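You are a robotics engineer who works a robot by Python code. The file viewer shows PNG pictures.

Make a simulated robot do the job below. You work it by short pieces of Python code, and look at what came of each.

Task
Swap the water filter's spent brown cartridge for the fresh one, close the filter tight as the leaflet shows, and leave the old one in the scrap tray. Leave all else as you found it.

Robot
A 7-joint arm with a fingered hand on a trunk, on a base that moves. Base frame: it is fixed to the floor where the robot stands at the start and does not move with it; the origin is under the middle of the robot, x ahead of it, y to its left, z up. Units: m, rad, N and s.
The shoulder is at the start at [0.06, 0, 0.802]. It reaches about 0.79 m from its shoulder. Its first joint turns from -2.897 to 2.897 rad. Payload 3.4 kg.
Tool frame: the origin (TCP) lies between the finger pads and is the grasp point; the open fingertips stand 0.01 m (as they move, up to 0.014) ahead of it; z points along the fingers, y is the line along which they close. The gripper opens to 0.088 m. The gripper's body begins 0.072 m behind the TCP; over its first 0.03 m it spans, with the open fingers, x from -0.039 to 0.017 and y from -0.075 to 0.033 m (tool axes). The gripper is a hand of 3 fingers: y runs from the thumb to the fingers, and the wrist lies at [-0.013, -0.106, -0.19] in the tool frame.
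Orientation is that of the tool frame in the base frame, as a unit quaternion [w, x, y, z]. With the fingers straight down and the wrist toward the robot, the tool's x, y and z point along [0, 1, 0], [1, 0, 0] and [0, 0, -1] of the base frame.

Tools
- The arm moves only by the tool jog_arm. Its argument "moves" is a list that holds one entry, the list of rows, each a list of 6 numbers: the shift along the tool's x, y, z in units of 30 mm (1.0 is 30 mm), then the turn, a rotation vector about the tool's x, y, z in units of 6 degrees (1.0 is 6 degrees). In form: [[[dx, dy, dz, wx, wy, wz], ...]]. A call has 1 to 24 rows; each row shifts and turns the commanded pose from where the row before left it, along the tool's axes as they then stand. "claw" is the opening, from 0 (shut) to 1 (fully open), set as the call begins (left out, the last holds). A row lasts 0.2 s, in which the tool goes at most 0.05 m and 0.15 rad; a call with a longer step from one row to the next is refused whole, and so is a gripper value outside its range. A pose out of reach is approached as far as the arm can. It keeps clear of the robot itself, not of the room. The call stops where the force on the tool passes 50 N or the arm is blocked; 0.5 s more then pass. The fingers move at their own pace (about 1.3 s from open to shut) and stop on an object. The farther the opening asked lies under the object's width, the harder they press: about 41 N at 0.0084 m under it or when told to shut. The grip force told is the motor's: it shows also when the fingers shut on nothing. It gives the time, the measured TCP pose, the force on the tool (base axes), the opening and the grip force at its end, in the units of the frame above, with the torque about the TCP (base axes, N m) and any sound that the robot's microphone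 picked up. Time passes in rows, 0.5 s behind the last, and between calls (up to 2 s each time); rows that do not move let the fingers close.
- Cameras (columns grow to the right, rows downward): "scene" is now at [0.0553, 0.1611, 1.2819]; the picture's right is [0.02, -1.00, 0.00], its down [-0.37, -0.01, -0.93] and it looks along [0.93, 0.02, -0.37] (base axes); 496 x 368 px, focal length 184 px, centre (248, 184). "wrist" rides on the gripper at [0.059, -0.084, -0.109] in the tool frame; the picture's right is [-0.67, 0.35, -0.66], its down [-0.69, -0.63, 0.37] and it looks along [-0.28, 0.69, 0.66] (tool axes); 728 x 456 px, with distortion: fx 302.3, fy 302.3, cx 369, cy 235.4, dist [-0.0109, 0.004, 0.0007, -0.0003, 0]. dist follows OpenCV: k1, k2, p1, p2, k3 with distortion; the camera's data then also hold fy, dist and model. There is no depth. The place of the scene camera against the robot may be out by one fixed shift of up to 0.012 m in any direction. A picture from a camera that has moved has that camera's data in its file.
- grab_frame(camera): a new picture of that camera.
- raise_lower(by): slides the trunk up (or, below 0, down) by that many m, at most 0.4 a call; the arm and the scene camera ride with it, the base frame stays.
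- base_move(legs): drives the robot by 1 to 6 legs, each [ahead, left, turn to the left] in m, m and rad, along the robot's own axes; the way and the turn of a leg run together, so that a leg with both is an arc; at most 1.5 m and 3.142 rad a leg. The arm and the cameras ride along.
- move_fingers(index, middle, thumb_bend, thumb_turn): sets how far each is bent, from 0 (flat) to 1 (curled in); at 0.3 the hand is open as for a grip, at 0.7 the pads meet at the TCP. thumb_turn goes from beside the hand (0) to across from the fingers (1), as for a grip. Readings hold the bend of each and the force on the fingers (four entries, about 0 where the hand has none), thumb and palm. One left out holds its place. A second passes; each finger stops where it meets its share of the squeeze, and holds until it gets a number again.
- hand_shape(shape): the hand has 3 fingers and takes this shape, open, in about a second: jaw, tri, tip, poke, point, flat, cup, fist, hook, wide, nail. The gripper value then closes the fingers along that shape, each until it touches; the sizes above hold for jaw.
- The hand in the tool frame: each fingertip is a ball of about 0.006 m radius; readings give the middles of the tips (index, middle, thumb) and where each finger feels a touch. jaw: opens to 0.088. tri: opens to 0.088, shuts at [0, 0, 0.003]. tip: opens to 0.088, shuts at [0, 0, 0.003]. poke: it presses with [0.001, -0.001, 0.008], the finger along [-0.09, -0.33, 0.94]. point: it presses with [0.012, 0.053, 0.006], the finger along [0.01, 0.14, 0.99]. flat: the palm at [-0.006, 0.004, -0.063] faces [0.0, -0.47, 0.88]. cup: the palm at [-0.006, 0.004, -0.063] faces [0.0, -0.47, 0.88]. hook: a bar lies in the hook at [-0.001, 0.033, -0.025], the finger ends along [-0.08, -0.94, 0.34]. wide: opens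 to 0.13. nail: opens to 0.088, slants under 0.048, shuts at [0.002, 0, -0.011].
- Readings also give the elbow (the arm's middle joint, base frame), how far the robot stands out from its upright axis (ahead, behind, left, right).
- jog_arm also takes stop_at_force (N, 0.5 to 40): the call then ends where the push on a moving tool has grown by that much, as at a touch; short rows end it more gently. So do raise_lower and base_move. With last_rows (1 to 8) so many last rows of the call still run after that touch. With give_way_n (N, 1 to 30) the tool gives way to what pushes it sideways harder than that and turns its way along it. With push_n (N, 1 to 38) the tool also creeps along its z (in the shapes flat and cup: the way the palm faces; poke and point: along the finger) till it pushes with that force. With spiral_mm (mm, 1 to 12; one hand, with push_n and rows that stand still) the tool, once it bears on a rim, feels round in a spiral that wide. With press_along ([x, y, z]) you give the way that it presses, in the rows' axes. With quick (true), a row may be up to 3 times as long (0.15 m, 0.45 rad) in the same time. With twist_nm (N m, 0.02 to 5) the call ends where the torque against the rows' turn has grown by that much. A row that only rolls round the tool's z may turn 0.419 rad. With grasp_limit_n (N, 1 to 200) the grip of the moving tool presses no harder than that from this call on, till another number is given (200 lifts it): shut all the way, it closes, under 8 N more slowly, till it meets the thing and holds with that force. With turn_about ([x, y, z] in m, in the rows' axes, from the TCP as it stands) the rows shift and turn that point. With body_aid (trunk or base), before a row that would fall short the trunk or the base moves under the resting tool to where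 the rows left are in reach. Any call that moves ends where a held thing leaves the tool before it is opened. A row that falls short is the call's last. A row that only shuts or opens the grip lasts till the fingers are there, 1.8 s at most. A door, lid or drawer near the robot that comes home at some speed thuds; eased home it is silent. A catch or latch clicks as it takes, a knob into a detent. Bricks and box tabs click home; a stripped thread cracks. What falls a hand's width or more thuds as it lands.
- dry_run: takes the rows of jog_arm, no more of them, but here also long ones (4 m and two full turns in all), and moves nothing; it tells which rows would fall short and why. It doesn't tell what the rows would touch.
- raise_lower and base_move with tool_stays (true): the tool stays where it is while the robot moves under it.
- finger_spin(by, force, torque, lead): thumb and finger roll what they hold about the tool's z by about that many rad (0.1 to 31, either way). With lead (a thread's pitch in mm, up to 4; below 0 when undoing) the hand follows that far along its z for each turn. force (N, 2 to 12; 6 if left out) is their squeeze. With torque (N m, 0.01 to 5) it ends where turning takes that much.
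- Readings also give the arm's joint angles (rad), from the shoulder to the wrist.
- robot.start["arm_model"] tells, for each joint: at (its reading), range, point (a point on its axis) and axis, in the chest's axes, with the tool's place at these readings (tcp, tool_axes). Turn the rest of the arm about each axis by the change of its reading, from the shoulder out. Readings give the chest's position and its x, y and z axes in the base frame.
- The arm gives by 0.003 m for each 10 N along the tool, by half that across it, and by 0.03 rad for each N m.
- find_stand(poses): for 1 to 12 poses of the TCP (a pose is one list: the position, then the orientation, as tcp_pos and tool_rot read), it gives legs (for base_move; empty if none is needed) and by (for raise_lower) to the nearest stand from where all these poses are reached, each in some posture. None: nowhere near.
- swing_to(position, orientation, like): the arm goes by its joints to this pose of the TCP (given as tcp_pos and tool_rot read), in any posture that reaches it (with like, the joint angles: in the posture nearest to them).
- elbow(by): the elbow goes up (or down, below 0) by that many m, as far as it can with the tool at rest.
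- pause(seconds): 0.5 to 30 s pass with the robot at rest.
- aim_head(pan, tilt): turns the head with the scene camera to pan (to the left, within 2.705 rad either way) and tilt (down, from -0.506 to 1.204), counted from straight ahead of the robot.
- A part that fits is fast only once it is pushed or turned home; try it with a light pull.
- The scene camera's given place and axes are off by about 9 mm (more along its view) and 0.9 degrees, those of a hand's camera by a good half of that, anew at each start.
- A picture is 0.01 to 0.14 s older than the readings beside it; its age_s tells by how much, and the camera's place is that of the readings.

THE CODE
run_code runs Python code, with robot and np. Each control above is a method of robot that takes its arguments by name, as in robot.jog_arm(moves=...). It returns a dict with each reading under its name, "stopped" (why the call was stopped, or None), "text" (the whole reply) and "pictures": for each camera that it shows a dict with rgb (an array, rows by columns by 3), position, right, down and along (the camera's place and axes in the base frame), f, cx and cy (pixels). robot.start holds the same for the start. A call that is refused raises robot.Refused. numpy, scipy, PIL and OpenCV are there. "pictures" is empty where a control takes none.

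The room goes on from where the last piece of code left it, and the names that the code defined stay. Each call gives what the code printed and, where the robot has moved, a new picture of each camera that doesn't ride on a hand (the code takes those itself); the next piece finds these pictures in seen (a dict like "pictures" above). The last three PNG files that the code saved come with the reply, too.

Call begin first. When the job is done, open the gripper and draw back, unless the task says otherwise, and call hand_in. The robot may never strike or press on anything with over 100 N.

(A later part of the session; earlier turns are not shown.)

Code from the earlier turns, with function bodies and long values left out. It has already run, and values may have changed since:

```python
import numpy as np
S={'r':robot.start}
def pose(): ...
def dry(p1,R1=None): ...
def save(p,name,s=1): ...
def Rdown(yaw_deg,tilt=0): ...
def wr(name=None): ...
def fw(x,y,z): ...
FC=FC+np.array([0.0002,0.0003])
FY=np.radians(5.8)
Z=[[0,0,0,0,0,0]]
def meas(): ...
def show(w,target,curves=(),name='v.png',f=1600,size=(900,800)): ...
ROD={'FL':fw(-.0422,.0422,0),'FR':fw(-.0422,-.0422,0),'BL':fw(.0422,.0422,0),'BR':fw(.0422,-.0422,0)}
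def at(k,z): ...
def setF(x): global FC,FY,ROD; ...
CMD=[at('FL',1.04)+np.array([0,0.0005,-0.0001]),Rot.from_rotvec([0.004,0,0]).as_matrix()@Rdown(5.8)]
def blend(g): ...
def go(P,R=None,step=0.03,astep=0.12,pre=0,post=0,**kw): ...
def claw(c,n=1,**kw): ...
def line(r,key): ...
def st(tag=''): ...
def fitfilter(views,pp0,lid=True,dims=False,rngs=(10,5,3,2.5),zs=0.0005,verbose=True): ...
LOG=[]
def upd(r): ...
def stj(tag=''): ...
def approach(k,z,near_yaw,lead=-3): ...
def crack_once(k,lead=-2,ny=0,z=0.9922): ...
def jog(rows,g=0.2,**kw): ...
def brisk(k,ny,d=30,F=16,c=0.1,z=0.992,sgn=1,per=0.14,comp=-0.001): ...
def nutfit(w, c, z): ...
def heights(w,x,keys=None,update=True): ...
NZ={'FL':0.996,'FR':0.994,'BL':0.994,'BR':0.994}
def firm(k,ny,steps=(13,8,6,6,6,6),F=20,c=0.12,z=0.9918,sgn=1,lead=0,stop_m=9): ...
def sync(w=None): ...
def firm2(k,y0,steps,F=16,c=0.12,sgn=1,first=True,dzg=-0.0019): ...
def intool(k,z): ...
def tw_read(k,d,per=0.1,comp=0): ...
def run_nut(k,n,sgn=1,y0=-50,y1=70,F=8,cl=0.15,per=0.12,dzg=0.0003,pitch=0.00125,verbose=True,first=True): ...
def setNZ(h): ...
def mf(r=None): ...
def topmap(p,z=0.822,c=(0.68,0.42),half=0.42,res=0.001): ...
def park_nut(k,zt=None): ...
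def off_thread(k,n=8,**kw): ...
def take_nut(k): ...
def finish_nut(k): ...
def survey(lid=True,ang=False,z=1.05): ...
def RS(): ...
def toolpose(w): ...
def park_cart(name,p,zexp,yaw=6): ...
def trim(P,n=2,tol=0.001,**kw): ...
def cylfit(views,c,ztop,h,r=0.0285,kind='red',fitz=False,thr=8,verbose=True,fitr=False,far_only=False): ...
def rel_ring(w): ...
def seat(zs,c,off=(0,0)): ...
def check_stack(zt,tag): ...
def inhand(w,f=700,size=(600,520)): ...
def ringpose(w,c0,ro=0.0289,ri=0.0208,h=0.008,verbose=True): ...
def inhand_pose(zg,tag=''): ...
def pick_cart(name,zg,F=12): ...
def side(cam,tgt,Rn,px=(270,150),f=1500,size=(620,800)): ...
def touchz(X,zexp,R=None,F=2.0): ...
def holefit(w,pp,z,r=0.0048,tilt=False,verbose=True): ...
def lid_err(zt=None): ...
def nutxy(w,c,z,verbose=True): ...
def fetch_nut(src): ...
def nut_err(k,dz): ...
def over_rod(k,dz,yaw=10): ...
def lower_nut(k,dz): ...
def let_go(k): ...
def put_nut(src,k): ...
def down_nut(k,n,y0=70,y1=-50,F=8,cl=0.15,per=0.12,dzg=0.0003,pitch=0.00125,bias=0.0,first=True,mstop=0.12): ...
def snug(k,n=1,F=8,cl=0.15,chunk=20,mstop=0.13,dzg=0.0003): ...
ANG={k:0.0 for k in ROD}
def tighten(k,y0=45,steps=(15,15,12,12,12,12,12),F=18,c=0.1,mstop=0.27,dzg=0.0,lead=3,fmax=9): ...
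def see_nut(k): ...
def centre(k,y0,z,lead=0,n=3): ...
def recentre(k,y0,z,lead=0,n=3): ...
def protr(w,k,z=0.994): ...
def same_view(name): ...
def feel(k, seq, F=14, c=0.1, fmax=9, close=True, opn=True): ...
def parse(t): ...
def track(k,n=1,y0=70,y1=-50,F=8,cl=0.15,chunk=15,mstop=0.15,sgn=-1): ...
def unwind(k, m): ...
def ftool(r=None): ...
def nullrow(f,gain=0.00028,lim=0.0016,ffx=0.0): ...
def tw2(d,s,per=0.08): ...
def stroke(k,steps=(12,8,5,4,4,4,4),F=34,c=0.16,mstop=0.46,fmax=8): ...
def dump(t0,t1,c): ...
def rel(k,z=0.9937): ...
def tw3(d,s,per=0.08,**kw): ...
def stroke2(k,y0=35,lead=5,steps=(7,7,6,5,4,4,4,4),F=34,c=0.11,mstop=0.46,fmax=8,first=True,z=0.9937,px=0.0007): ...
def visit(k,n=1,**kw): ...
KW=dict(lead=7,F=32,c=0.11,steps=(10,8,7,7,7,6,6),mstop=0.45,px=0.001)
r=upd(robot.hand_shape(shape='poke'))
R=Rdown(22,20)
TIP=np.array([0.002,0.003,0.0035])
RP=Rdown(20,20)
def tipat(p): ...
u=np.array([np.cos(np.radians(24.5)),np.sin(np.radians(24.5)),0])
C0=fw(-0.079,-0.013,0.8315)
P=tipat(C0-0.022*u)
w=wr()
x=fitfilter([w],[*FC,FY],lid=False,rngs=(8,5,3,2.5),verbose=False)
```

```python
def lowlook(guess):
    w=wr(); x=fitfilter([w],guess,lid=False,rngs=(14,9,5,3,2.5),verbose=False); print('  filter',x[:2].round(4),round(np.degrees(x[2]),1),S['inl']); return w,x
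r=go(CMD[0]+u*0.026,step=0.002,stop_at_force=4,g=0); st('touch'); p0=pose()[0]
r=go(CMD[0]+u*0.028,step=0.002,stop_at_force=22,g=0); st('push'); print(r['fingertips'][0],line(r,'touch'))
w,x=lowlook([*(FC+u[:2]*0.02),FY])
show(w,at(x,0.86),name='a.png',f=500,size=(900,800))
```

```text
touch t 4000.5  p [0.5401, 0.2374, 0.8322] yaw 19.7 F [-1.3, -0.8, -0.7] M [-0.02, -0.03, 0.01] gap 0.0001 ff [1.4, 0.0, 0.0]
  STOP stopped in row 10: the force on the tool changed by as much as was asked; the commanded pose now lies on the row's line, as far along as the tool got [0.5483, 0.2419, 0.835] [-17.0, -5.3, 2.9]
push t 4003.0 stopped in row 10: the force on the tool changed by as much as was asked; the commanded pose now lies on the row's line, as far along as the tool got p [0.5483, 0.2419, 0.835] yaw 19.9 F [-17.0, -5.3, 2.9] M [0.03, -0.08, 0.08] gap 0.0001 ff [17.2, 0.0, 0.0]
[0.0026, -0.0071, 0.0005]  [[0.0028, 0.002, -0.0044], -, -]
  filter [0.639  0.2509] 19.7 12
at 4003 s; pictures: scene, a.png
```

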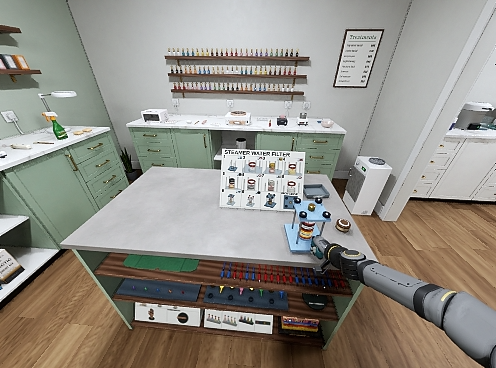

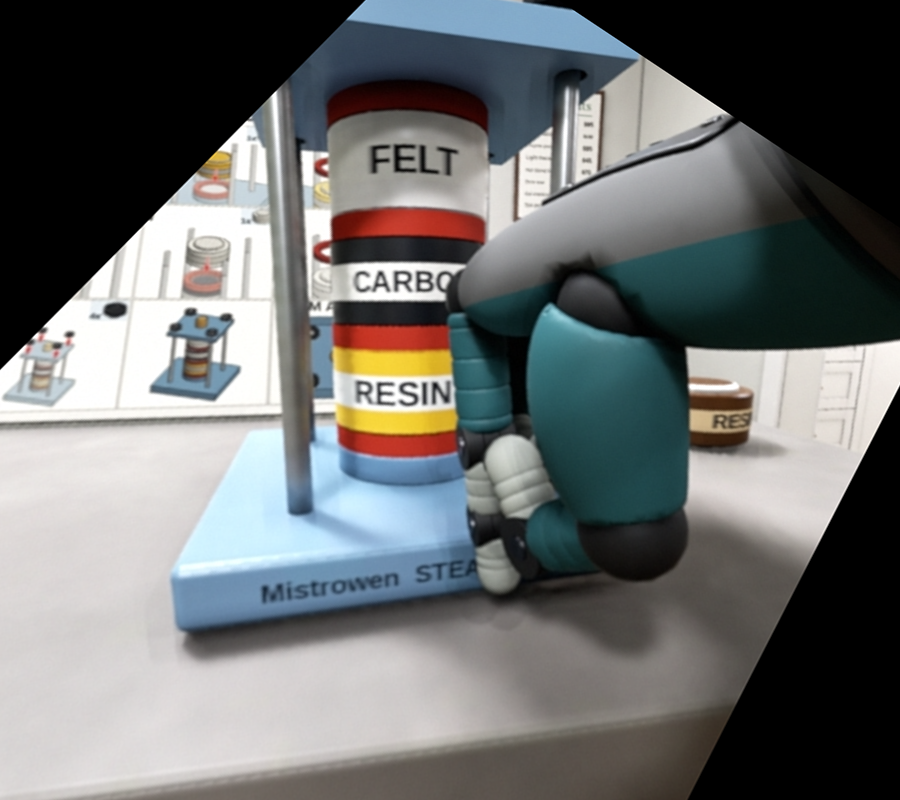

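```python
go(CMD[0]-u*0.03,step=0.005,g=0); st('back'); go(at(CMD[0]-0.03*u,0.93),step=0.02)
upd(robot.hand_shape(shape='jaw')); claw(0.0,2,grasp_limit_n=200); print(S['r']['fingertips'])
w,x=lowlook([*FC,FY])
RP=Rdown(12,25); TIP=np.array([-0.002,0.006,0.003])
C0=fw(-0.079,-0.013,0.8310); P=tipat(C0-0.015*u)
go(at(P-0.01*u,0.87),RP,step=0.02,stop_at_force=4); go(at(P,0.845),step=0.008,stop_at_force=3); go(P,step=0.004,stop_at_force=3,post=2); stj('low'); w=trim(P)
show(w,fw(-0.06,0,0.85),name='a.png',f=600,size=(900,800))
```

```text
(off cmd by [ 3.9  2.3 -2.5] )
back t 4005.0  p [0.5249, 0.2318, 0.8325] yaw 19.8 F [-0.4, -1.2, -1.1] M [0.0, 0.01, 0.0] gap 0.0001 ff [0.0, 0.1, 0.1]
  (off cmd by [ 3.3  3.3 -1.7] )
  (off cmd by [ 3.1  3.1 -1.6] )
[[0.0036, -0.0061, -0.0016], [-0.0091, -0.0055, -0.0003], [-0.001, 0.0113, -0.0051]]
  filter [0.6159 0.2684] 11.8 60
low t 4017.4  p [0.5225, 0.2327, 0.8298] yaw 12.0 F  [-0.43, 0.16, -0.31] M [0.02, 0.0, 0.01] gap 0.0 ff [0.0, 0.0, 0.0]
      J [-1.56, -0.937, -1.717, 2.307, 0.511, -0.41, -1.433] chest [0.0022, 0.2352, 0.9465]  [6.283, -3.491]
  trim 2 [ 0.6 -0.3 -0.7]
at 4019 s; pictures: scene, a.png
```

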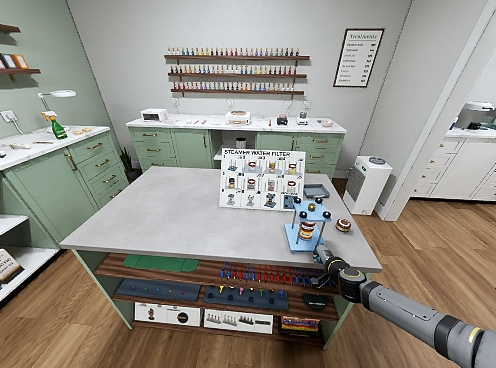

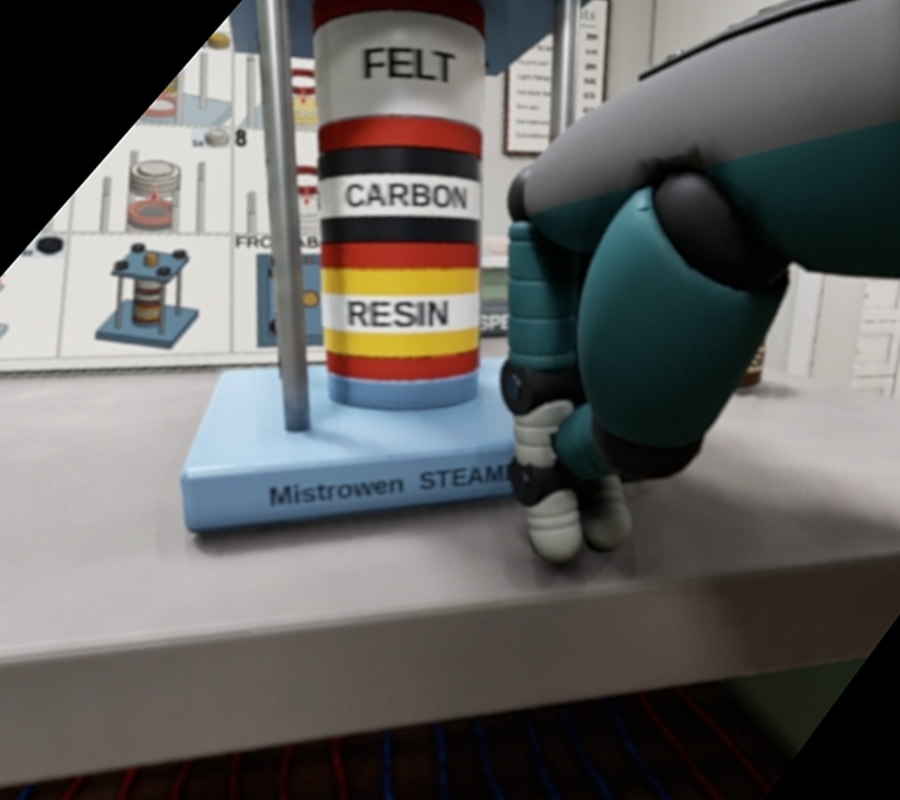

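```python
go(CMD[0]+[-0.008,0,0.025],step=0.008); claw(0.3,1); r=claw(0.03,2,grasp_limit_n=200); print(r['fingertips'],r['finger forces'])
r=claw(0.03,3); print(r['fingertips'],r['finger forces'])
P=tipat(C0-0.015*u); go(at(P,0.84),step=0.006,stop_at_force=3); go(P,step=0.003,stop_at_force=3,post=2); w=trim(P); st('low')
show(w,fw(-0.06,0,0.85),name='a.png',f=600,size=(900,800))
```

```text
[[0.0049, -0.0036, -0.0008], [-0.0087, -0.0029, -0.0026], [0.0003, 0.0076, -0.0031]] [0.0, 0.0, 0.2, 0.0, 0.0, 0.0]
[[0.0049, -0.0036, -0.0008], [-0.0087, -0.0029, -0.0026], [0.0003, 0.0076, -0.0031]] [0.1, 0.0, 0.0, 0.1, 0.0, 0.0]
  trim 1 [0.4 0.  0.1]
low t 4030.6  p [0.5193, 0.2329, 0.8309] yaw 12.1 F  [-0.47, -0.28, -0.62] M [0.01, -0.01, 0.0] gap 0.0028 ff [0.0, 0.0, 0.1]
at 4031 s; pictures: scene, a.png
```

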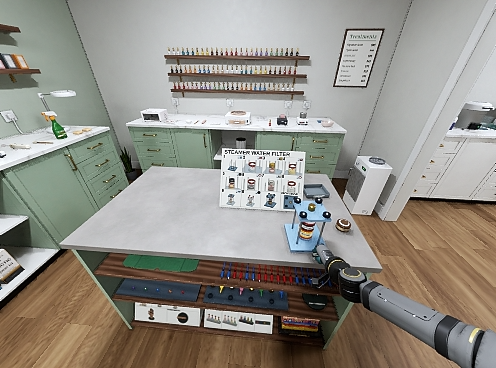

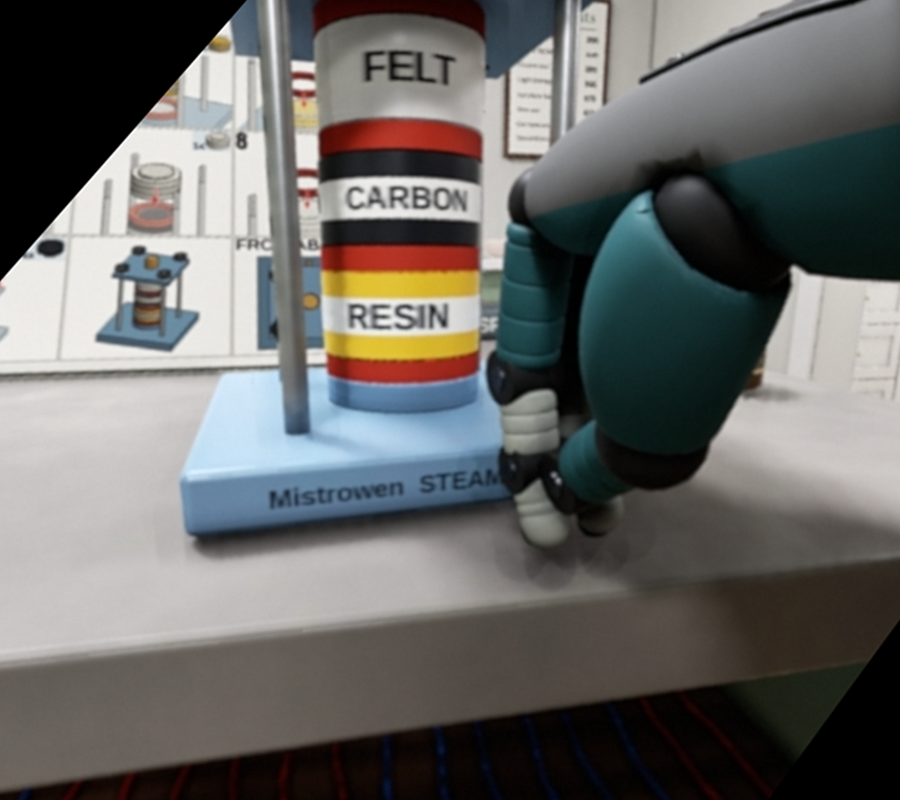

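```python
go(CMD[0]+[-0.02,0,0.03],step=0.008); claw(0.4,1)
r=upd(robot.move_fingers(index=0.52,middle=0.52,thumb_bend=0.85)); r=jog(Z*2); print(r['fingertips'],r['bend'])
t=np.array(r['fingertips']); TIP=(t[0]+t[1])/2; RP=Rdown(12,18)
C0=fw(-0.079,-0.013,0.8305); P=tipat(C0-0.012*u); print(P)
go(at(P-0.005*u,0.85),RP,step=0.008,stop_at_force=3); go(P,step=0.003,stop_at_force=3,post=2); w=trim(P); st('low')
show(w,fw(-0.06,0,0.85),name='a.png',f=600,size=(900,800))
```

```text
[[0.0049, 0.0022, -0.0025], [-0.0092, 0.0054, -0.0048], [-0.0002, 0.0144, -0.0077]] [0.74, 0.73, 0.84, 1.0]
[0.52648207 0.23541439 0.82585438]
  STOP stopped in row 6: the force on the tool changed by as much as was asked; the commanded pose now lies on the row's line, as far along as the tool got [0.523, 0.2344, 0.842] [-1.5, 0.5, 2.1]
  (off cmd by [-0.   0.  13.8] )
  STOP stopped in row 6: the force on the tool passed its limit at 50 N (the readings are from after the stop); the commanded pose is now the measured one [0.5279, 0.2337, 0.8411] [-2.1, 1.0, 8.3]
  trim 2 [ -2.2   1.8 -15.5]
low t 4046.1 stopped in row 6: the force on the tool passed its limit at 50 N (the readings are from after the stop); the commanded pose is now the measured one p [0.5279, 0.2337, 0.8411] yaw 12.0 F [-2.1, 1.0, 8.3] M [0.03, -0.24, -0.01] gap 0.0 ff [0.1, 8.1, 0.0]
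at 4046 s; hardest force stop 50 N; pictures: scene, a.png
```

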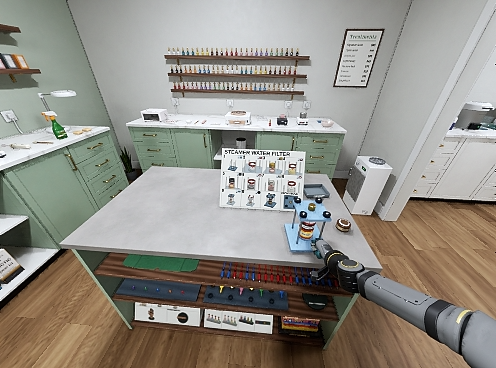

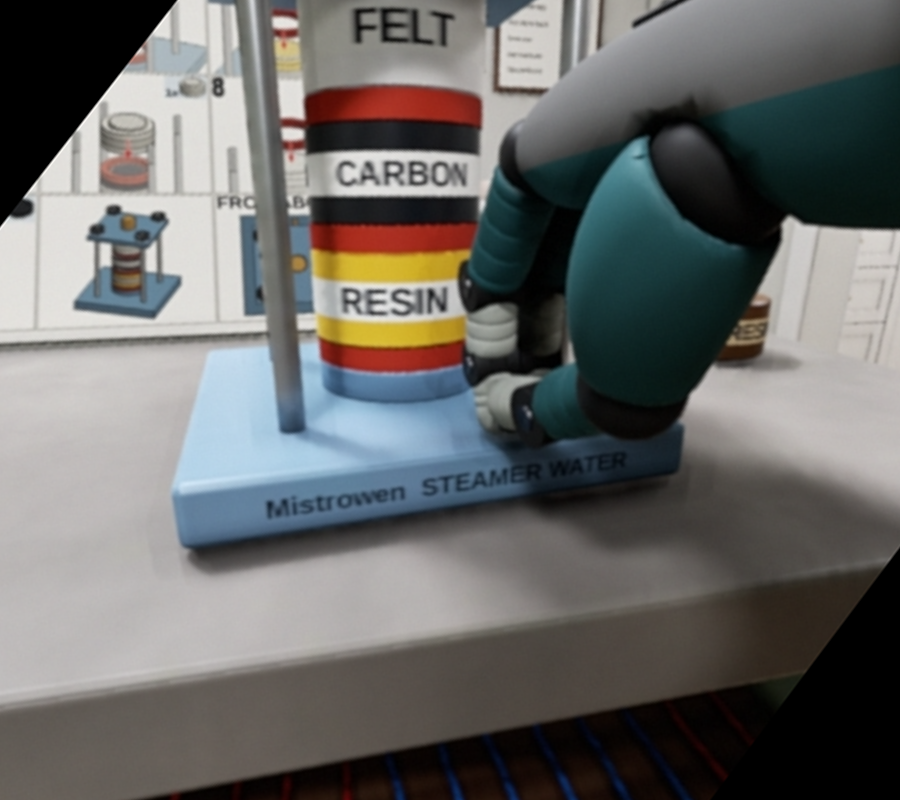

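```python
blend(1); go(CMD[0]+[-0.004,0,0.012],step=0.004); go(CMD[0]+[-0.035,0,0.02],step=0.01); st('clear')
for t in LOG[-22:]:
    d=parse(t); print(d['time_s'],d['bend'],d['finger_gap'],d['finger forces'],d['ft_force'],d['fingertips'][0],d['fingertips'][2])
r=claw(0.6,4); print(r['bend'],r['fingertips'],r['finger forces'])
```

```text
(off cmd by [-0.4  0.6 -4. ] )
clear t 4048.8  p [0.4873, 0.2326, 0.8699] yaw 11.8 F [-0.8, 0.2, 0.4] M [-0.02, 0.02, -0.01] gap 0.0 ff [0.1, 0.0, 0.0]
4014.5 [0.75, 0.76, 0.83, 1.0] 0.0 [0.0, 0.1, 0.0, 0.0, 0.0, 0.1] [0.0, -0.4, -0.5] [0.0038, -0.008, -0.0015] [-0.0012, 0.0128, -0.007]
4016.0 [0.75, 0.76, 0.83, 1.0] 0.0 [0.0, 0.1, 0.0, 0.1, 0.0, 0.0] [0.0, 0.2, -0.3] [0.0038, -0.008, -0.0015] [-0.0012, 0.0128, -0.007]
4017.4 [0.75, 0.76, 0.83, 1.0] 0.0 [0.0, 0.0, 0.0, 0.1, 0.0, 0.0] [-0.7, -0.3, 0.3] [0.0038, -0.008, -0.0015] [-0.0012, 0.0128, -0.007]
4018.3 [0.75, 0.76, 0.83, 1.0] 0.0 [0.0, 0.0, 0.0, 0.0, 0.0, 0.1] [0.1, 0.2, 0.2] [0.0038, -0.008, -0.0015] [-0.0012, 0.0128, -0.007]
4019.0 [0.75, 0.76, 0.83, 1.0] 0.0 [0.1, 0.1, 0.1, 0.0, 0.0, 0.0] [-0.5, -0.2, -0.6] [0.0038, -0.008, -0.0015] [-0.0012, 0.0128, -0.007]
4020.3 [0.75, 0.76, 0.83, 1.0] 0.0 [0.1, 0.1, 0.0, 0.0, 0.0, 0.0] [0.4, -0.5, -0.4] [0.0038, -0.008, -0.0015] [-0.0012, 0.0128, -0.007]
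4025.4 [0.75, 0.75, 0.8, 1.0] 0.0113 [0.1, 0.0, 0.1, 0.0, 0.1, 0.0] [0.5, 0.8, -1.2] [0.0053, -0.0028, -0.0036] [0.0001, 0.0077, -0.0061]
4026.5 [0.74, 0.75, 0.79, 1.0] 0.0028 [0.0, 0.0, 0.2, 0.0, 0.0, 0.0] [0.2, -0.2, -0.1] [0.0049, -0.0036, -0.0008] [0.0003, 0.0076, -0.0031]
4027.2 [0.74, 0.75, 0.79, 1.0] 0.0028 [0.1, 0.0, 0.0, 0.1, 0.0, 0.0] [0.4, 0.8, 0.2] [0.0049, -0.0036, -0.0008] [0.0003, 0.0076, -0.0031]
4028.5 [0.74, 0.75, 0.79, 1.0] 0.0028 [0.1, 0.0, 0.0, 0.0, 0.0, 0.0] [0.5, -0.9, 0.1] [0.0049, -0.0036, -0.0008] [0.0003, 0.0076, -0.0031]
4029.7 [0.74, 0.75, 0.79, 1.0] 0.0028 [0.0, 0.1, 0.0, 0.0, 0.0, 0.0] [-0.1, -0.4, 0.3] [0.0049, -0.0036, -0.0008] [0.0003, 0.0076, -0.0031]
4030.6 [0.74, 0.75, 0.79, 1.0] 0.0028 [0.0, 0.0, 0.1, 0.0, 0.1, 0.0] [-0.1, -0.2, 0.4] [0.0049, -0.0036, -0.0008] [0.0003, 0.0076, -0.0031]
4032.1 [0.74, 0.75, 0.79, 1.0] 0.0028 [0.1, 0.0, 0.0, 0.0, 0.0, 0.0] [-0.6, -0.2, -0.5] [0.0049, -0.0036, -0.0008] [0.0003, 0.0076, -0.0031]
4037.3 [0.75, 0.75, 0.8, 1.0] 0.0136 [0.2, 0.0, 0.1, 0.1, 0.0, 0.0] [-0.6, 0.1, 0.3] [0.0044, -0.0013, -0.0035] [-0.0001, 0.0072, -0.0062]
4038.5 [0.74, 0.73, 0.84, 1.0] 0.0 [0.0, 0.0, 0.1, 0.1, 0.1, 0.0] [0.1, -0.2, -0.7] [0.0058, 0.0011, -0.003] [0.0001, 0.013, -0.0065]
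4039.0 [0.74, 0.73, 0.84, 1.0] 0.0 [0.2, 0.1, 0.1, 0.1, 0.0, 0.0] [0.5, -0.6, -0.4] [0.0049, 0.0022, -0.0025] [-0.0002, 0.0144, -0.0077]
4040.7 [0.52, 0.53, 0.84, 1.0] 0.001 [0.0, 0.1, 0.0, 0.0, 0.1, 0.0] [0.0, -0.4, 0.7] [0.0052, 0.0243, 0.0035] [0.0066, 0.0157, -0.009]
4042.4 [0.52, 0.51, 0.84, 1.0] 0.0013 [0.0, 2.7, 0.0, 0.1, 0.1, 0.0] [-1.5, 0.5, 2.1] [0.005, 0.0263, 0.0039] [0.0066, 0.0157, -0.009]
4044.5 [0.52, 0.53, 0.84, 1.0] 0.0012 [0.6, 30.8, 0.1, 0.1, 0.0, 0.1] [-10.5, -0.1, 30.6] [0.0052, 0.0257, 0.0027] [0.0066, 0.0157, -0.009]
4046.1 [0.55, 0.5, 0.84, 1.0] 0.0 [0.1, 8.1, 0.0, 0.0, 0.0, 0.0] [-2.1, 1.0, 8.3] [0.0049, 0.0243, 0.0015] [0.0066, 0.0157, -0.009]
4047.3 [0.55, 0.51, 0.84, 1.0] 0.0 [0.0, 0.1, 0.0, 0.0, 0.0, 0.1] [-0.3, 0.7, -0.3] [0.0049, 0.0243, 0.0015] [0.0066, 0.0157, -0.009]
4048.8 [0.55, 0.51, 0.84, 1.0] 0.0 [0.1, 0.0, 0.0, 0.1, 0.0, 0.1] [-0.8, 0.2, 0.4] [0.0049, 0.0243, 0.0015] [0.0066, 0.0157, -0.009]
[0.46, 0.46, 0.46, 1.0] [[0.0066, 0.0323, 0.0034], [-0.0095, 0.0318, 0.0023], [-0.0007, -0.0331, 0.0028]] [0.0, 0.1, 0.0, 0.0, 0.0, 0.0]
at 4050 s; pictures: scene
```

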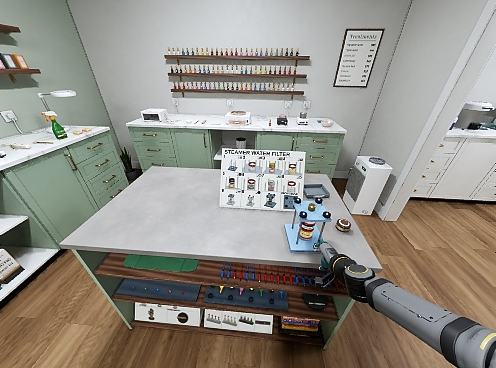

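```python
_trim=trim
def trim(P,n=2,tol=0.001,**kw):
    kw.setdefault('stop_at_force',4)
    for i in range(n+1):
        p,R,w=meas(); e=np.array(P)-p
        if np.linalg.norm(e)<tol or i==n or np.linalg.norm(e)>0.008: break
        if go(CMD[0]+e*0.9,step=0.002,post=2,g=0,**kw)['stopped']: break
    print('  trim',i,(e*1000).round(1)); return w
r=upd(robot.hand_shape(shape='poke')); r=jog(Z*4); print(r['bend'],r['fingertips'])
r=upd(robot.move_fingers(index=0.55,middle=0.55)); r=jog(Z*8); print(r['bend'],r['fingertips']); r=jog(Z*8); print(r['bend'],r['fingertips'])
go(CMD[0]+[0,0,0.06],step=0.02,post=2)
w,x=lowlook([*FC,FY]); show(w,fw(-0.06,0,0.87),name='a.png',f=500,size=(900,800))
```

```text
[0.71, 0.93, 1.0, 1.0] [[0.0013, 0.0, 0.0017], [-0.0081, -0.003, -0.0394], [0.0054, -0.0038, -0.0341]]
[0.41, 0.55, 1.0, 1.0] [[0.0053, 0.0331, 0.0059], [-0.0092, 0.0219, 0.0031], [0.0055, -0.0022, -0.0356]]
[0.41, 0.55, 1.0, 1.0] [[0.0045, 0.0335, 0.0062], [-0.0092, 0.0219, 0.0031], [0.0055, -0.0022, -0.0356]]
  (off cmd by [ 3.8  1.4 -1.5] )
  filter [0.6147 0.2683] 11.9 77
at 4059 s; pictures: scene, a.png
```

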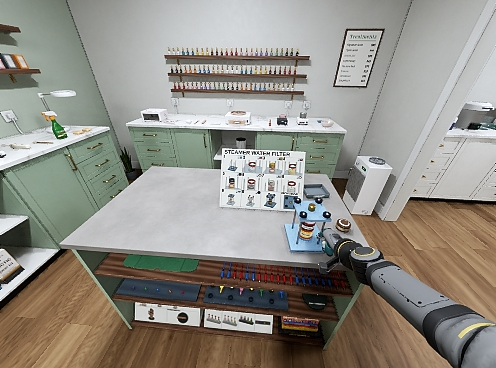

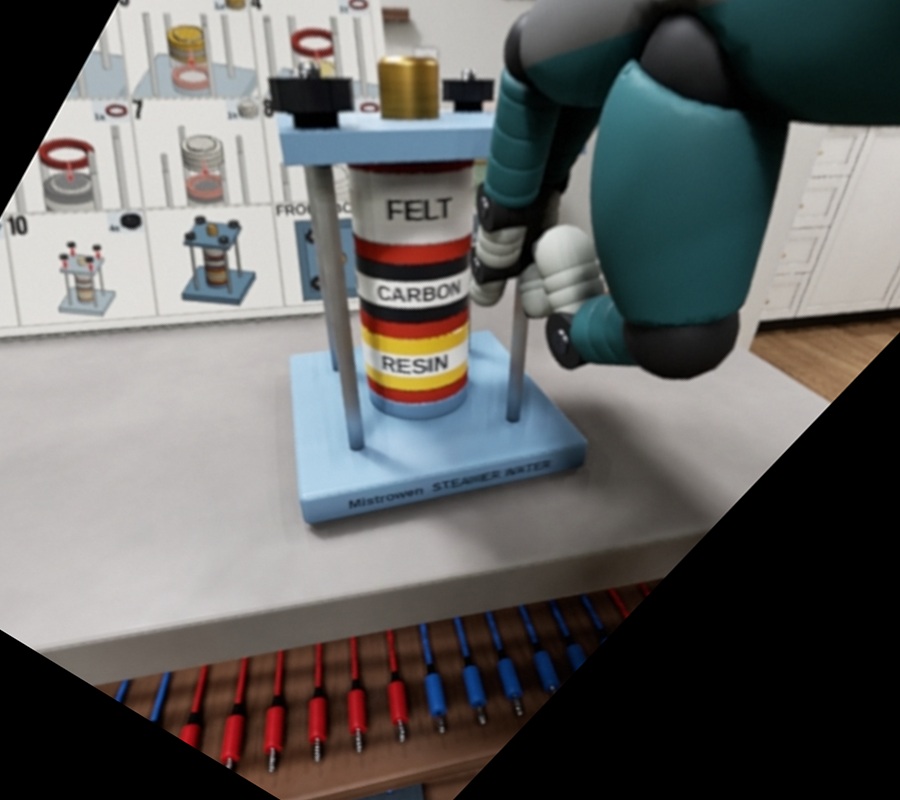

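```python
r=upd(robot.move_fingers(index=0.5,middle=0.5)); r=jog(Z*8); print(r['bend'],r['fingertips'],r['finger forces']); r=jog(Z*6); print(r['bend'],r['fingertips'])
```

```text
[0.37, 0.5, 1.0, 1.0] [[0.0056, 0.0384, 0.0048], [-0.0077, 0.0285, 0.0035], [0.0055, -0.0022, -0.0356]] [0.0, 0.0, 0.0, 0.1, 0.0, 0.1]
[0.37, 0.5, 1.0, 1.0] [[0.0048, 0.0383, 0.0057], [-0.0077, 0.0285, 0.0035], [0.0055, -0.0022, -0.0356]]
at 4063 s; pictures: scene
```

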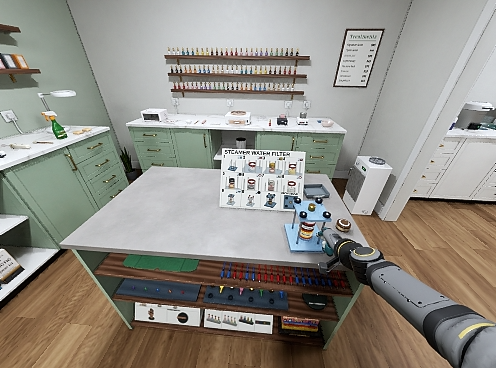

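```python
r=upd(robot.move_fingers(index=0.635,middle=0.5)); r=jog(Z*8); t=np.array(r['fingertips']); r=jog(Z*6); t2=np.array(r['fingertips']); print(r['bend'],t,t2)
if np.abs(t-t2).max()<0.003 and abs(t2[0][1]-t2[1][1])<0.004:
    TIP=(t2[0]+t2[1])/2; RP=Rdown(12,16)
    C0=fw(-0.079,-0.013,0.8310); P=tipat(C0-0.016*u); print(P)
    r=go(at(P-0.01*u,0.86),RP,step=0.012,stop_at_force=3)
    if not r['stopped']: r=go(P,step=0.003,stop_at_force=3,post=2)
    if not r['stopped']: w=trim(P)
    st('low'); w=wr()
    show(w,fw(-0.06,0,0.85),name='a.png',f=600,size=(900,800))
```

```text
[0.5, 0.5, 1.0, 1.0] [[ 0.0051  0.0224  0.0067]
 [-0.0077  0.0285  0.0035]
 [ 0.0055 -0.0022 -0.0356]] [[ 0.0051  0.0224  0.0067]
 [-0.0077  0.0285  0.0035]
 [ 0.0055 -0.0022 -0.0356]]
at 4067 s; pictures: scene
```

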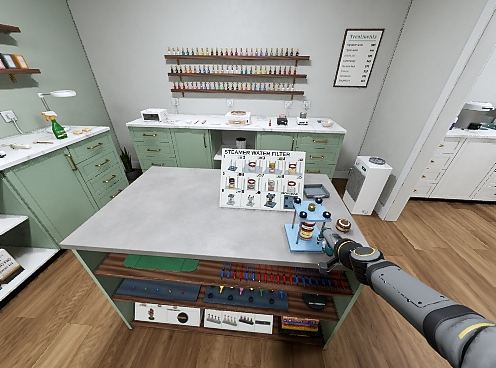

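```python
r=upd(robot.move_fingers(index=0.59,middle=0.5)); r=jog(Z*8); t=np.array(r['fingertips']); r=jog(Z*6); t2=np.array(r['fingertips']); print(r['bend'],t2)
if np.abs(t-t2).max()<0.003 and abs(t2[0][1]-t2[1][1])<0.004:
    TIP=(t2[0]+t2[1])/2; RP=Rdown(12,16)
    C0=fw(-0.079,-0.013,0.8313); P=tipat(C0-0.016*u); print(P)
    r=go(at(P-0.01*u,0.86),RP,step=0.012,stop_at_force=3)
    if not r['stopped']: r=go(P,step=0.003,stop_at_force=3,post=2)
    if not r['stopped']: w=trim(P)
    st('low'); w=wr()
    show(w,fw(-0.06,0,0.85),name='a.png',f=600,size=(900,800))
```

```text
[0.45, 0.5, 1.0, 1.0] [[ 0.0058  0.028   0.0073]
 [-0.0077  0.0285  0.0035]
 [ 0.0055 -0.0022 -0.0356]]
[0.49750535 0.22714329 0.82870406]
  trim 1 [ 0.  -0.  -0.7]
low t 4078.2  p [0.4969, 0.2272, 0.8295] yaw 11.8 F  [0.39, 0.15, -0.02] M [-0.01, -0.04, -0.02] gap 0.0369 ff [0.0, 0.2, 0.0]
at 4078 s; pictures: scene, a.png
```

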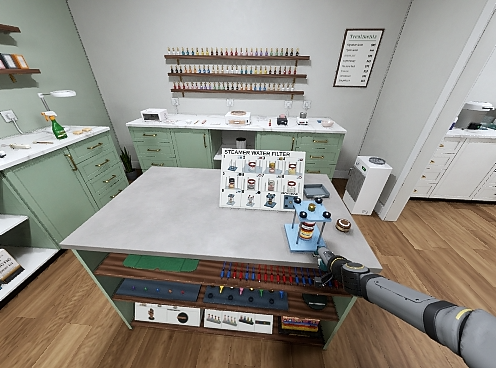

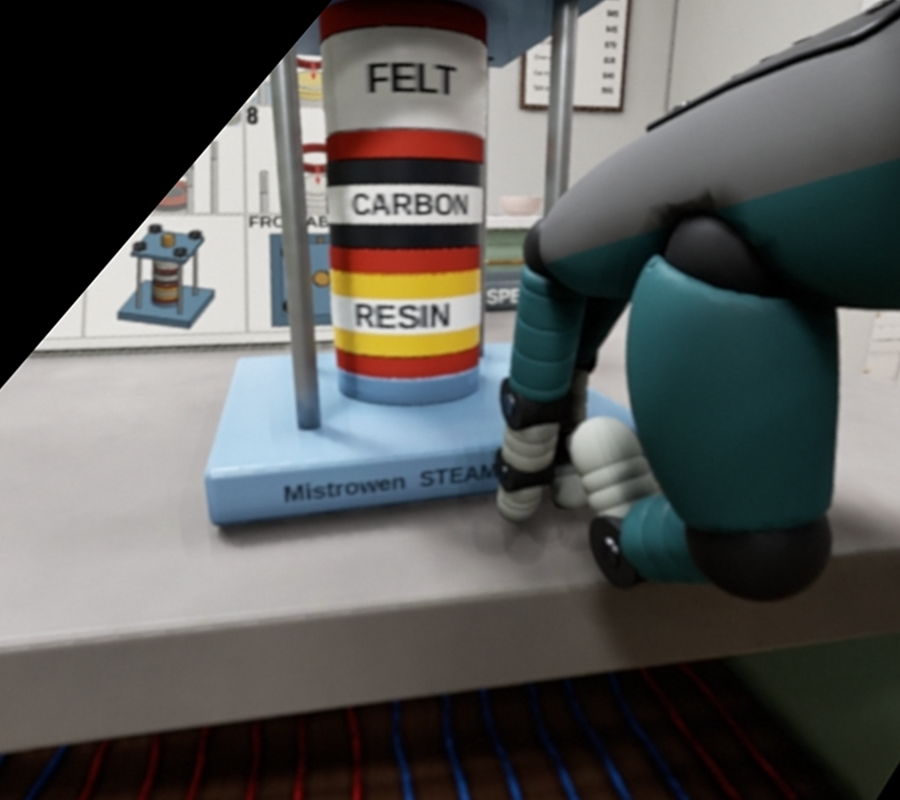

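```python
r=go(CMD[0]+u*0.02,step=0.002,stop_at_force=3,g=0); st('touch'); p0=pose()[0]
r=go(CMD[0]+u*0.03,step=0.002,stop_at_force=30,g=0); st('push'); print(r['fingertips'],line(r,'touch'),pose()[0]-p0)
w=wr(); show(w,fw(-0.04,0,0.86),name='a.png',f=500,size=(900,800))
```

```text
STOP stopped in row 10: the force on the tool changed by as much as was asked; the commanded pose now lies on the row's line, as far along as the tool got [0.5096, 0.2326, 0.8298] [-8.3, -1.3, -0.5]
touch t 4080.8 stopped in row 10: the force on the tool changed by as much as was asked; the commanded pose now lies on the row's line, as far along as the tool got p [0.5096, 0.2326, 0.8298] yaw 11.6 F [-8.3, -1.3, -0.5] M [0.05, -0.1, -0.01] gap 0.0383 ff [1.7, 6.3, 0.0]
  STOP stopped in row 14: the force on the tool changed by as much as was asked; the commanded pose now lies on the row's line, as far along as the tool got [0.5223, 0.2377, 0.8337] [-22.9, -4.6, 1.1]
push t 4084.1 stopped in row 14: the force on the tool changed by as much as was asked; the commanded pose now lies on the row's line, as far along as the tool got p [0.5223, 0.2377, 0.8337] yaw 11.2 F [-22.9, -4.6, 1.1] M [-0.04, -0.08, -0.09] gap 0.0325 ff [8.8, 15.5, 0.0]
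[[0.0047, 0.0223, 0.0072], [-0.0083, 0.0249, -0.0019], [0.0055, -0.0022, -0.0356]]  [[0.004, 0.0266, 0.0096], [-0.0077, 0.0288, 0.0029], -] [0.0127 0.0051 0.0039]
at 4084 s; pictures: scene, a.png
```

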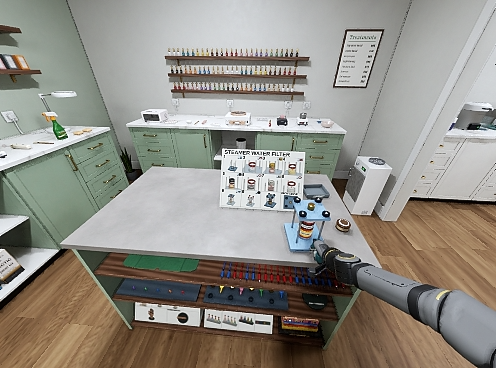

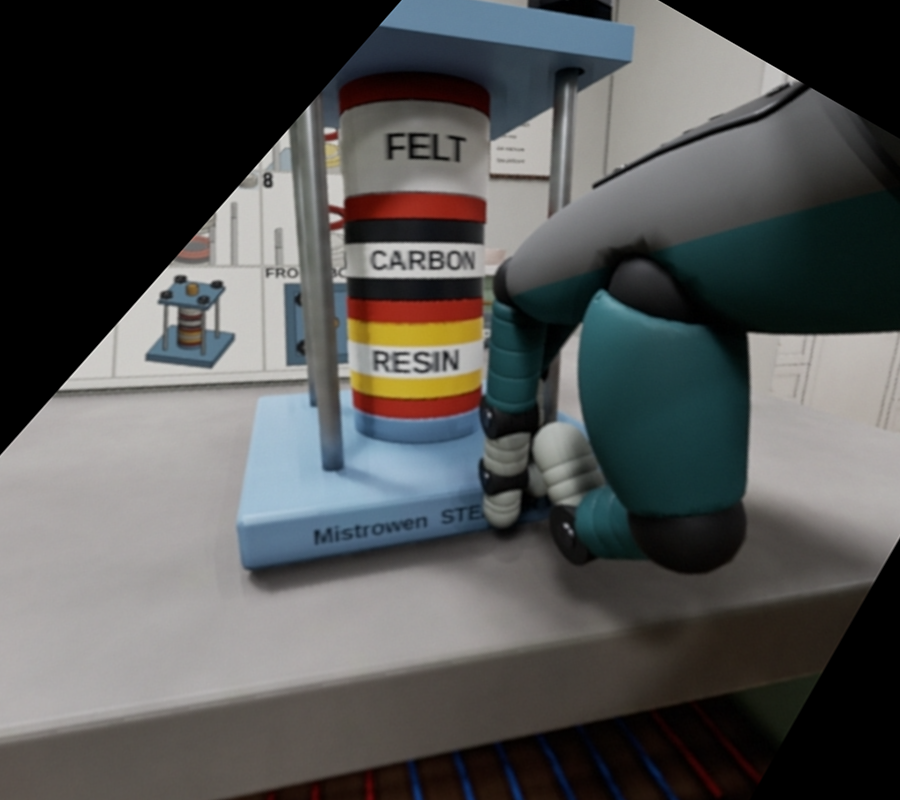

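```python
go(CMD[0]-u*0.02,step=0.004,g=0); blend(1); go(CMD[0]-u*0.008+[0,0,0.02],step=0.01,stop_at_force=5); go(at(CMD[0]-u*0.02,0.92),step=0.02,post=2)
w,x=lowlook([*(FC+u[:2]*0.005),FY]); print(S['r']['fingertips'])
show(w,fw(-0.04,0,0.87),name='a.png',f=500,size=(900,800))
```

```text
(off cmd by [ 7.1  1.5 -0.5] )
  filter [0.6179 0.27  ] 12.0 74
[[0.0061, 0.0396, 0.0045], [-0.0095, 0.0281, 0.0035], [0.0055, -0.0022, -0.0356]]
at 4088 s; pictures: scene, a.png
```

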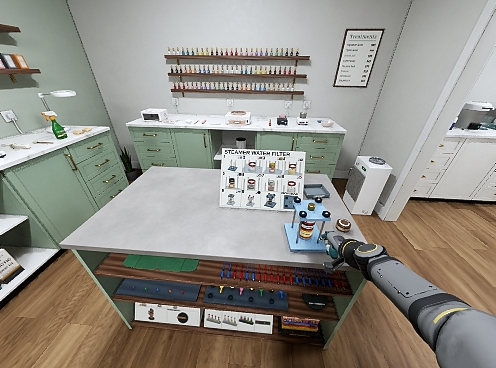

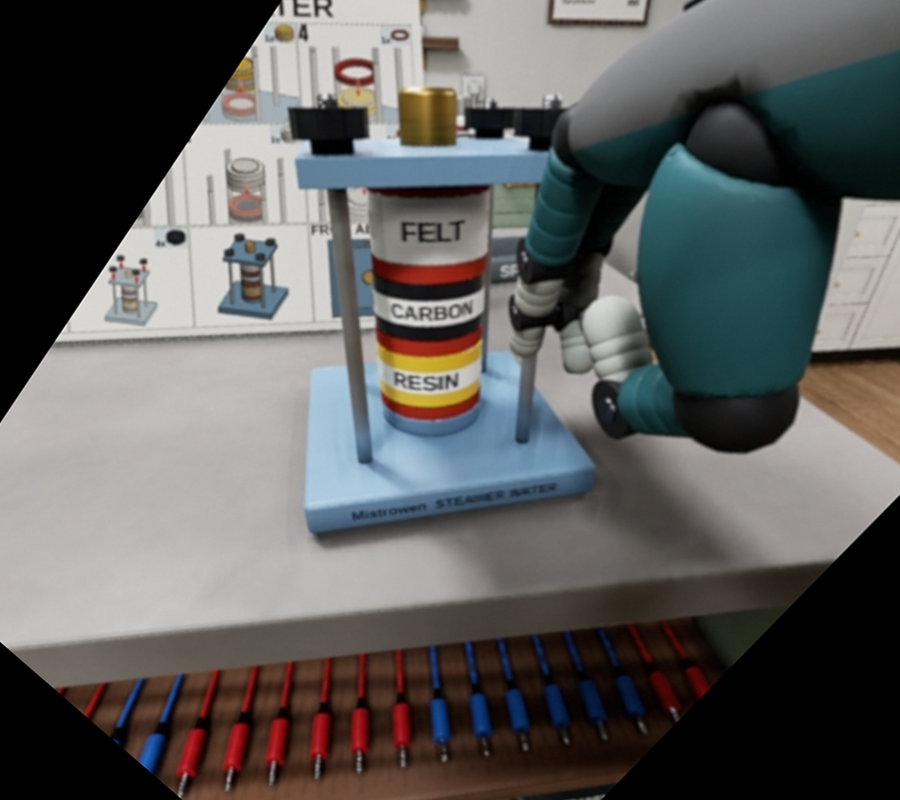

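```python
setF(x[:3])
def level():
    upd(robot.hand_shape(shape='poke')); jog(Z*2)
    upd(robot.move_fingers(index=0.59,middle=0.5)); jog(Z*8); t=np.array(S['r']['fingertips']); jog(Z*5); t2=np.array(S['r']['fingertips'])
    print('  tips',(t2[:2]*1000).round(1).tolist()); assert np.abs(t-t2).max()<0.003 and abs(t2[0][1]-t2[1][1])<0.005; return (t2[0]+t2[1])/2
def shove(yoff,dirdeg,dist,seg=0.008):
    global TIP,RP
    TIP=level(); RP=Rdown(np.degrees(FY),16); u=np.array([np.cos(np.radians(dirdeg)),np.sin(np.radians(dirdeg)),0])
    C0=fw(-0.079,yoff,0.8305); P=tipat(C0-0.014*u)
    for Q,s in ((at(P-0.015*u,0.90),0.02),(at(P-0.004*u,0.85),0.012),(P,0.003)):
        if go(Q,RP,step=s,stop_at_force=3,post=1)['stopped']: return
    trim(P); go(CMD[0]+u*0.014,step=0.003,g=0,stop_at_force=12)
    for i in range(14):
        p,R=pose(); t=np.array(S['r']['fingertips']); tip=p+R@(t[0]+t[1])/2; adv=(tip-C0)@u; f=np.array(S['r']['ft_force'])
        print('   adv %.1f tipz %.1f'%(adv*1000,tip[2]*1000),'F',f,'ff',S['r']['finger forces'][:2])
        if adv>=dist-0.002 or np.linalg.norm(f)>42 or tip[2]>0.8365: break
        d=u*min(seg,dist-adv+0.002)+[0,0,np.clip((0.8305-tip[2])*0.7,-0.003,0.001) if f[2]<4 else 0.0005]
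        n=4; row=list(CMD[1].T@d/n/0.03)+[0,0,0]
        r=upd(robot.jog_arm(moves=[[[float(a) for a in row]]*n])); CMD[0]=CMD[0]+d
        if r['stopped']: print(r['stopped']); blend(1); break
    for i in range(4):
        if np.linalg.norm(S['r']['ft_force'])<2: break
        upd(robot.jog_arm(moves=[[[float(a) for a in list(CMD[1].T@(-u*0.003)/0.03)+[0,0,0]]]*4]))
    blend(1); go(CMD[0]-u*0.012+[0,0,0.012],step=0.005,stop_at_force=5); go(at(CMD[0]-u*0.02,0.93),step=0.02,post=2); sync()
shove(-0.04,24,0.032)
w,x=lowlook([*(FC+u[:2]*0.026),FY+0.2])
show(w,at(x,0.87),name='a.png',f=500,size=(900,800))
```

```text
tips [[4.7, 17.8, 2.5], [-8.8, 28.1, 2.5]]
Traceback (most recent call last):
  File "code202", line 26, in <module>
    shove(-0.04,24,0.032)
    ~~~~~^^^^^^^^^^^^^^^^
  File "code202", line 9, in shove
    TIP=level(); RP=Rdown(np.degrees(FY),16); u=np.array([np.cos(np.radians(dirdeg)),np.sin(np.radians(dirdeg)),0])
  File "code202", line 6, in level
    print('  tips',(t2[:2]*1000).round(1).tolist()); assert np.abs(t-t2).max()<0.003 and abs(t2[0][1]-t2[1][1])<0.005; return (t2[0]+t2[1])/2
                                                            ^^^^^^^^^^^^^^^^^^^^^^^^^^^^^^^^^^^^^^^^^^^^^^^^^^^^^^^^^
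AssertionError
at 4094 s; pictures: scene
```

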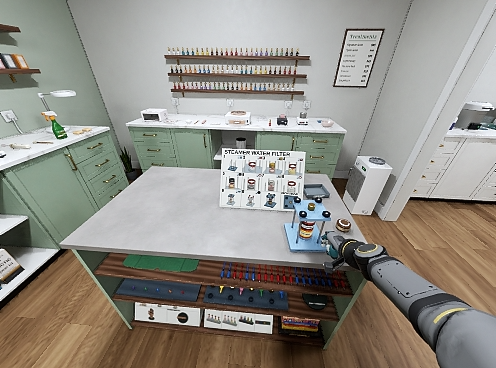

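```python
def level():
    upd(robot.hand_shape(shape='poke')); jog(Z*2); a=0.5
    for i in range(3):
        upd(robot.move_fingers(index=a,middle=0.5)); jog(Z*6); t=np.array(S['r']['fingertips'])
        if abs(t[0][1]-t[1][1])<0.003: break
        a+=(t[0][1]-t[1][1])/0.115
    jog(Z*5); t2=np.array(S['r']['fingertips'])
    print('  tips',(t2[:2]*1000).round(1).tolist()); assert np.abs(t-t2).max()<0.003 and abs(t2[0][1]-t2[1][1])<0.005; return (t2[0]+t2[1])/2
shove(-0.04,24,0.032)
w,x=lowlook([*(FC+u[:2]*0.026),FY+0.2])
show(w,at(x,0.87),name='a.png',f=500,size=(900,800))
```

```text
tips [[4.7, 28.0, 7.3], [-9.4, 27.9, 5.0]]
  trim 2 [-0.4 -0.1 -0.3]
   adv -2.2 tipz 832.5 F [-2.4 -0.1  1.9] ff [0.0, 3.0]
   adv 0.0 tipz 833.6 F [-20.2  -6.2   6.7] ff [5.4, 15.6]
   adv 2.0 tipz 835.7 F [-26.6  -9.9  10.4] ff [8.9, 20.7]
   adv 5.9 tipz 836.7 F [-26.3  -9.   14.9] ff [12.5, 21.0]
  filter [0.622  0.2715] 14.1 81
at 4122 s; pictures: scene, a.png
```

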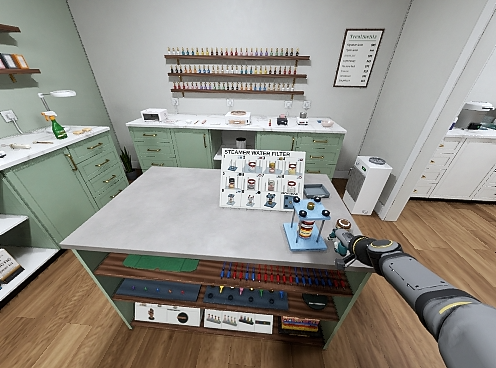

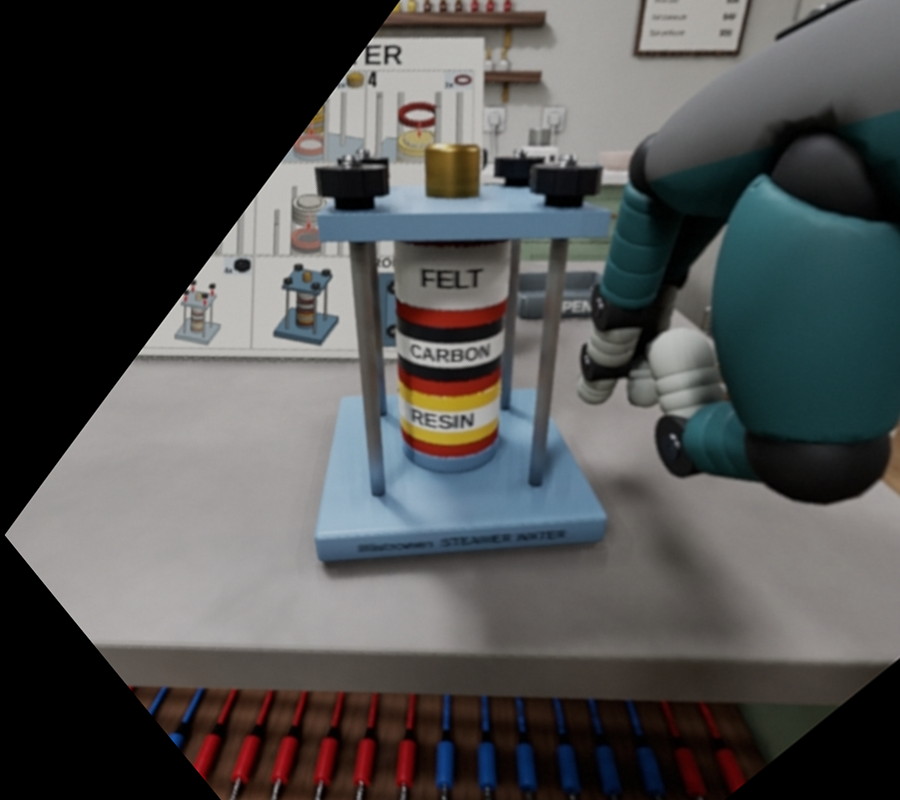

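```python
setF(x[:3])
def level(b=0.42):
    upd(robot.hand_shape(shape='hook')); jog(Z*3); a=b
    for i in range(3):
        upd(robot.move_fingers(index=a,middle=b)); jog(Z*6); t=np.array(S['r']['fingertips'])
        if abs(t[0][1]-t[1][1])<0.003: break
        a+=(t[0][1]-t[1][1])/0.115
    jog(Z*5); t2=np.array(S['r']['fingertips'])
    print('  tips',(t2*1000).round(1).tolist(),S['r']['bend']); assert np.abs(t-t2).max()<0.003 and abs(t2[0][1]-t2[1][1])<0.005; return (t2[0]+t2[1])/2
TIP=level(); w=wr(); save(w['rgb'],'a.png')
```

```text
tips [[5.2, 36.9, 3.9], [-9.6, 36.6, 3.0], [41.6, 41.6, -34.9]] [0.41, 0.42, 0.75, 0.15]
at 4128 s; pictures: scene, a.png
```

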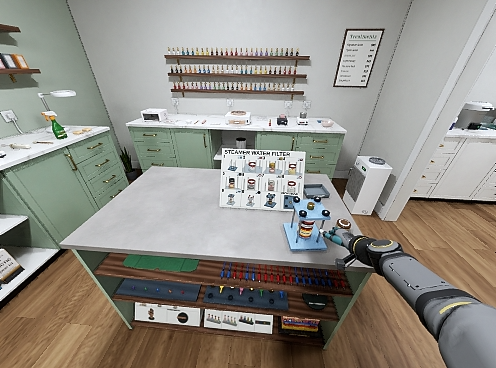

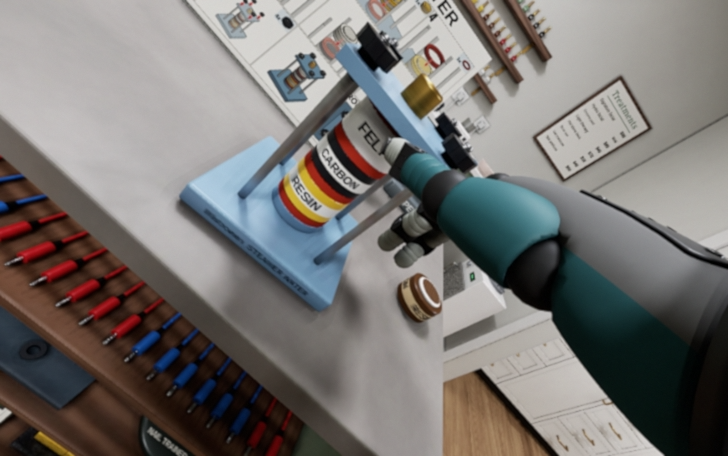

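```python
def rawmove(d,n=4):
    row=[float(a) for a in list(CMD[1].T@np.array(d)/n/0.03)+[0,0,0]]
    r=upd(robot.jog_arm(moves=[[row]*n])); CMD[0]=CMD[0]+d; return r
def shove(yoff,dirdeg,dist,seg=0.008,zt=0.8285,lev=True):
    global TIP,RP
    if lev: TIP=level()
    RP=Rdown(np.degrees(FY),24); u=np.array([np.cos(np.radians(dirdeg)),np.sin(np.radians(dirdeg)),0])
    C0=fw(-0.079,yoff,zt); P=tipat(C0-0.014*u)
    for Q,s in ((at(P-0.015*u,0.90),0.02),(at(P-0.004*u,0.84),0.012)):
        if go(Q,RP,step=s,stop_at_force=3,post=1)['stopped']: return
    r=go(P,RP,step=0.002,stop_at_force=3,post=1)
    if not r['stopped']: trim(P)
    go(CMD[0]+u*0.013,step=0.003,g=0,stop_at_force=12)
    for i in range(16):
        p,R=pose(); t=np.array(S['r']['fingertips']); tip=p+R@(t[0]+t[1])/2; adv=(tip-C0)@u; f=np.array(S['r']['ft_force'])
        print('   adv %.1f tipz %.1f'%(adv*1000,tip[2]*1000),'F',f,'ff',S['r']['finger forces'][:2])
        if adv>=dist-0.002 or np.linalg.norm(f)>42 or tip[2]>0.8355: break
        dz=np.clip((zt-tip[2])*0.7,-0.003,0.001)-(0.0012 if -f@u<18 else 0)
        if f[2]>7: dz=0.0007
        r=rawmove(u*min(seg,dist-adv+0.002)+[0,0,dz])
        if r['stopped']: print(r['stopped']); blend(1); break
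    for i in range(4):
        if np.linalg.norm(S['r']['ft_force'])<2: break
        rawmove(-u*0.01+[0,0,0.002])
    blend(1); go(CMD[0]-u*0.012+[0,0,0.012],step=0.005,stop_at_force=5); go(at(CMD[0]-u*0.02,0.93),step=0.02,post=2); sync()
shove(-0.035,24,0.028,lev=False)
w,x=lowlook([*(FC+u[:2]*0.022),FY+0.15])
show(w,at(x,0.87),name='a.png',f=500,size=(900,800))
```

```text
trim 0 [-0.1  0.4 -0.8]
   adv -2.3 tipz 829.0 F [ 0.5 -0.5  0.3] ff [0.1, 0.5]
   adv -0.5 tipz 829.2 F [-17.4  -6.6   3.1] ff [0.0, 18.7]
   adv 7.9 tipz 829.7 F [-17.4 -11.3   4.7] ff [0.0, 21.0]
   adv 18.6 tipz 832.3 F [-18.4  -8.5  -0.6] ff [4.7, 17.7]
   adv 20.9 tipz 830.8 F [-26.1  -9.7   8.8] ff [15.1, 10.0]
   adv 31.0 tipz 828.7 F [-19.8 -13.4   9.4] ff [13.7, 13.2]
  filter [0.6437 0.2832] 24.6 77
at 4150 s; pictures: scene, a.png
```

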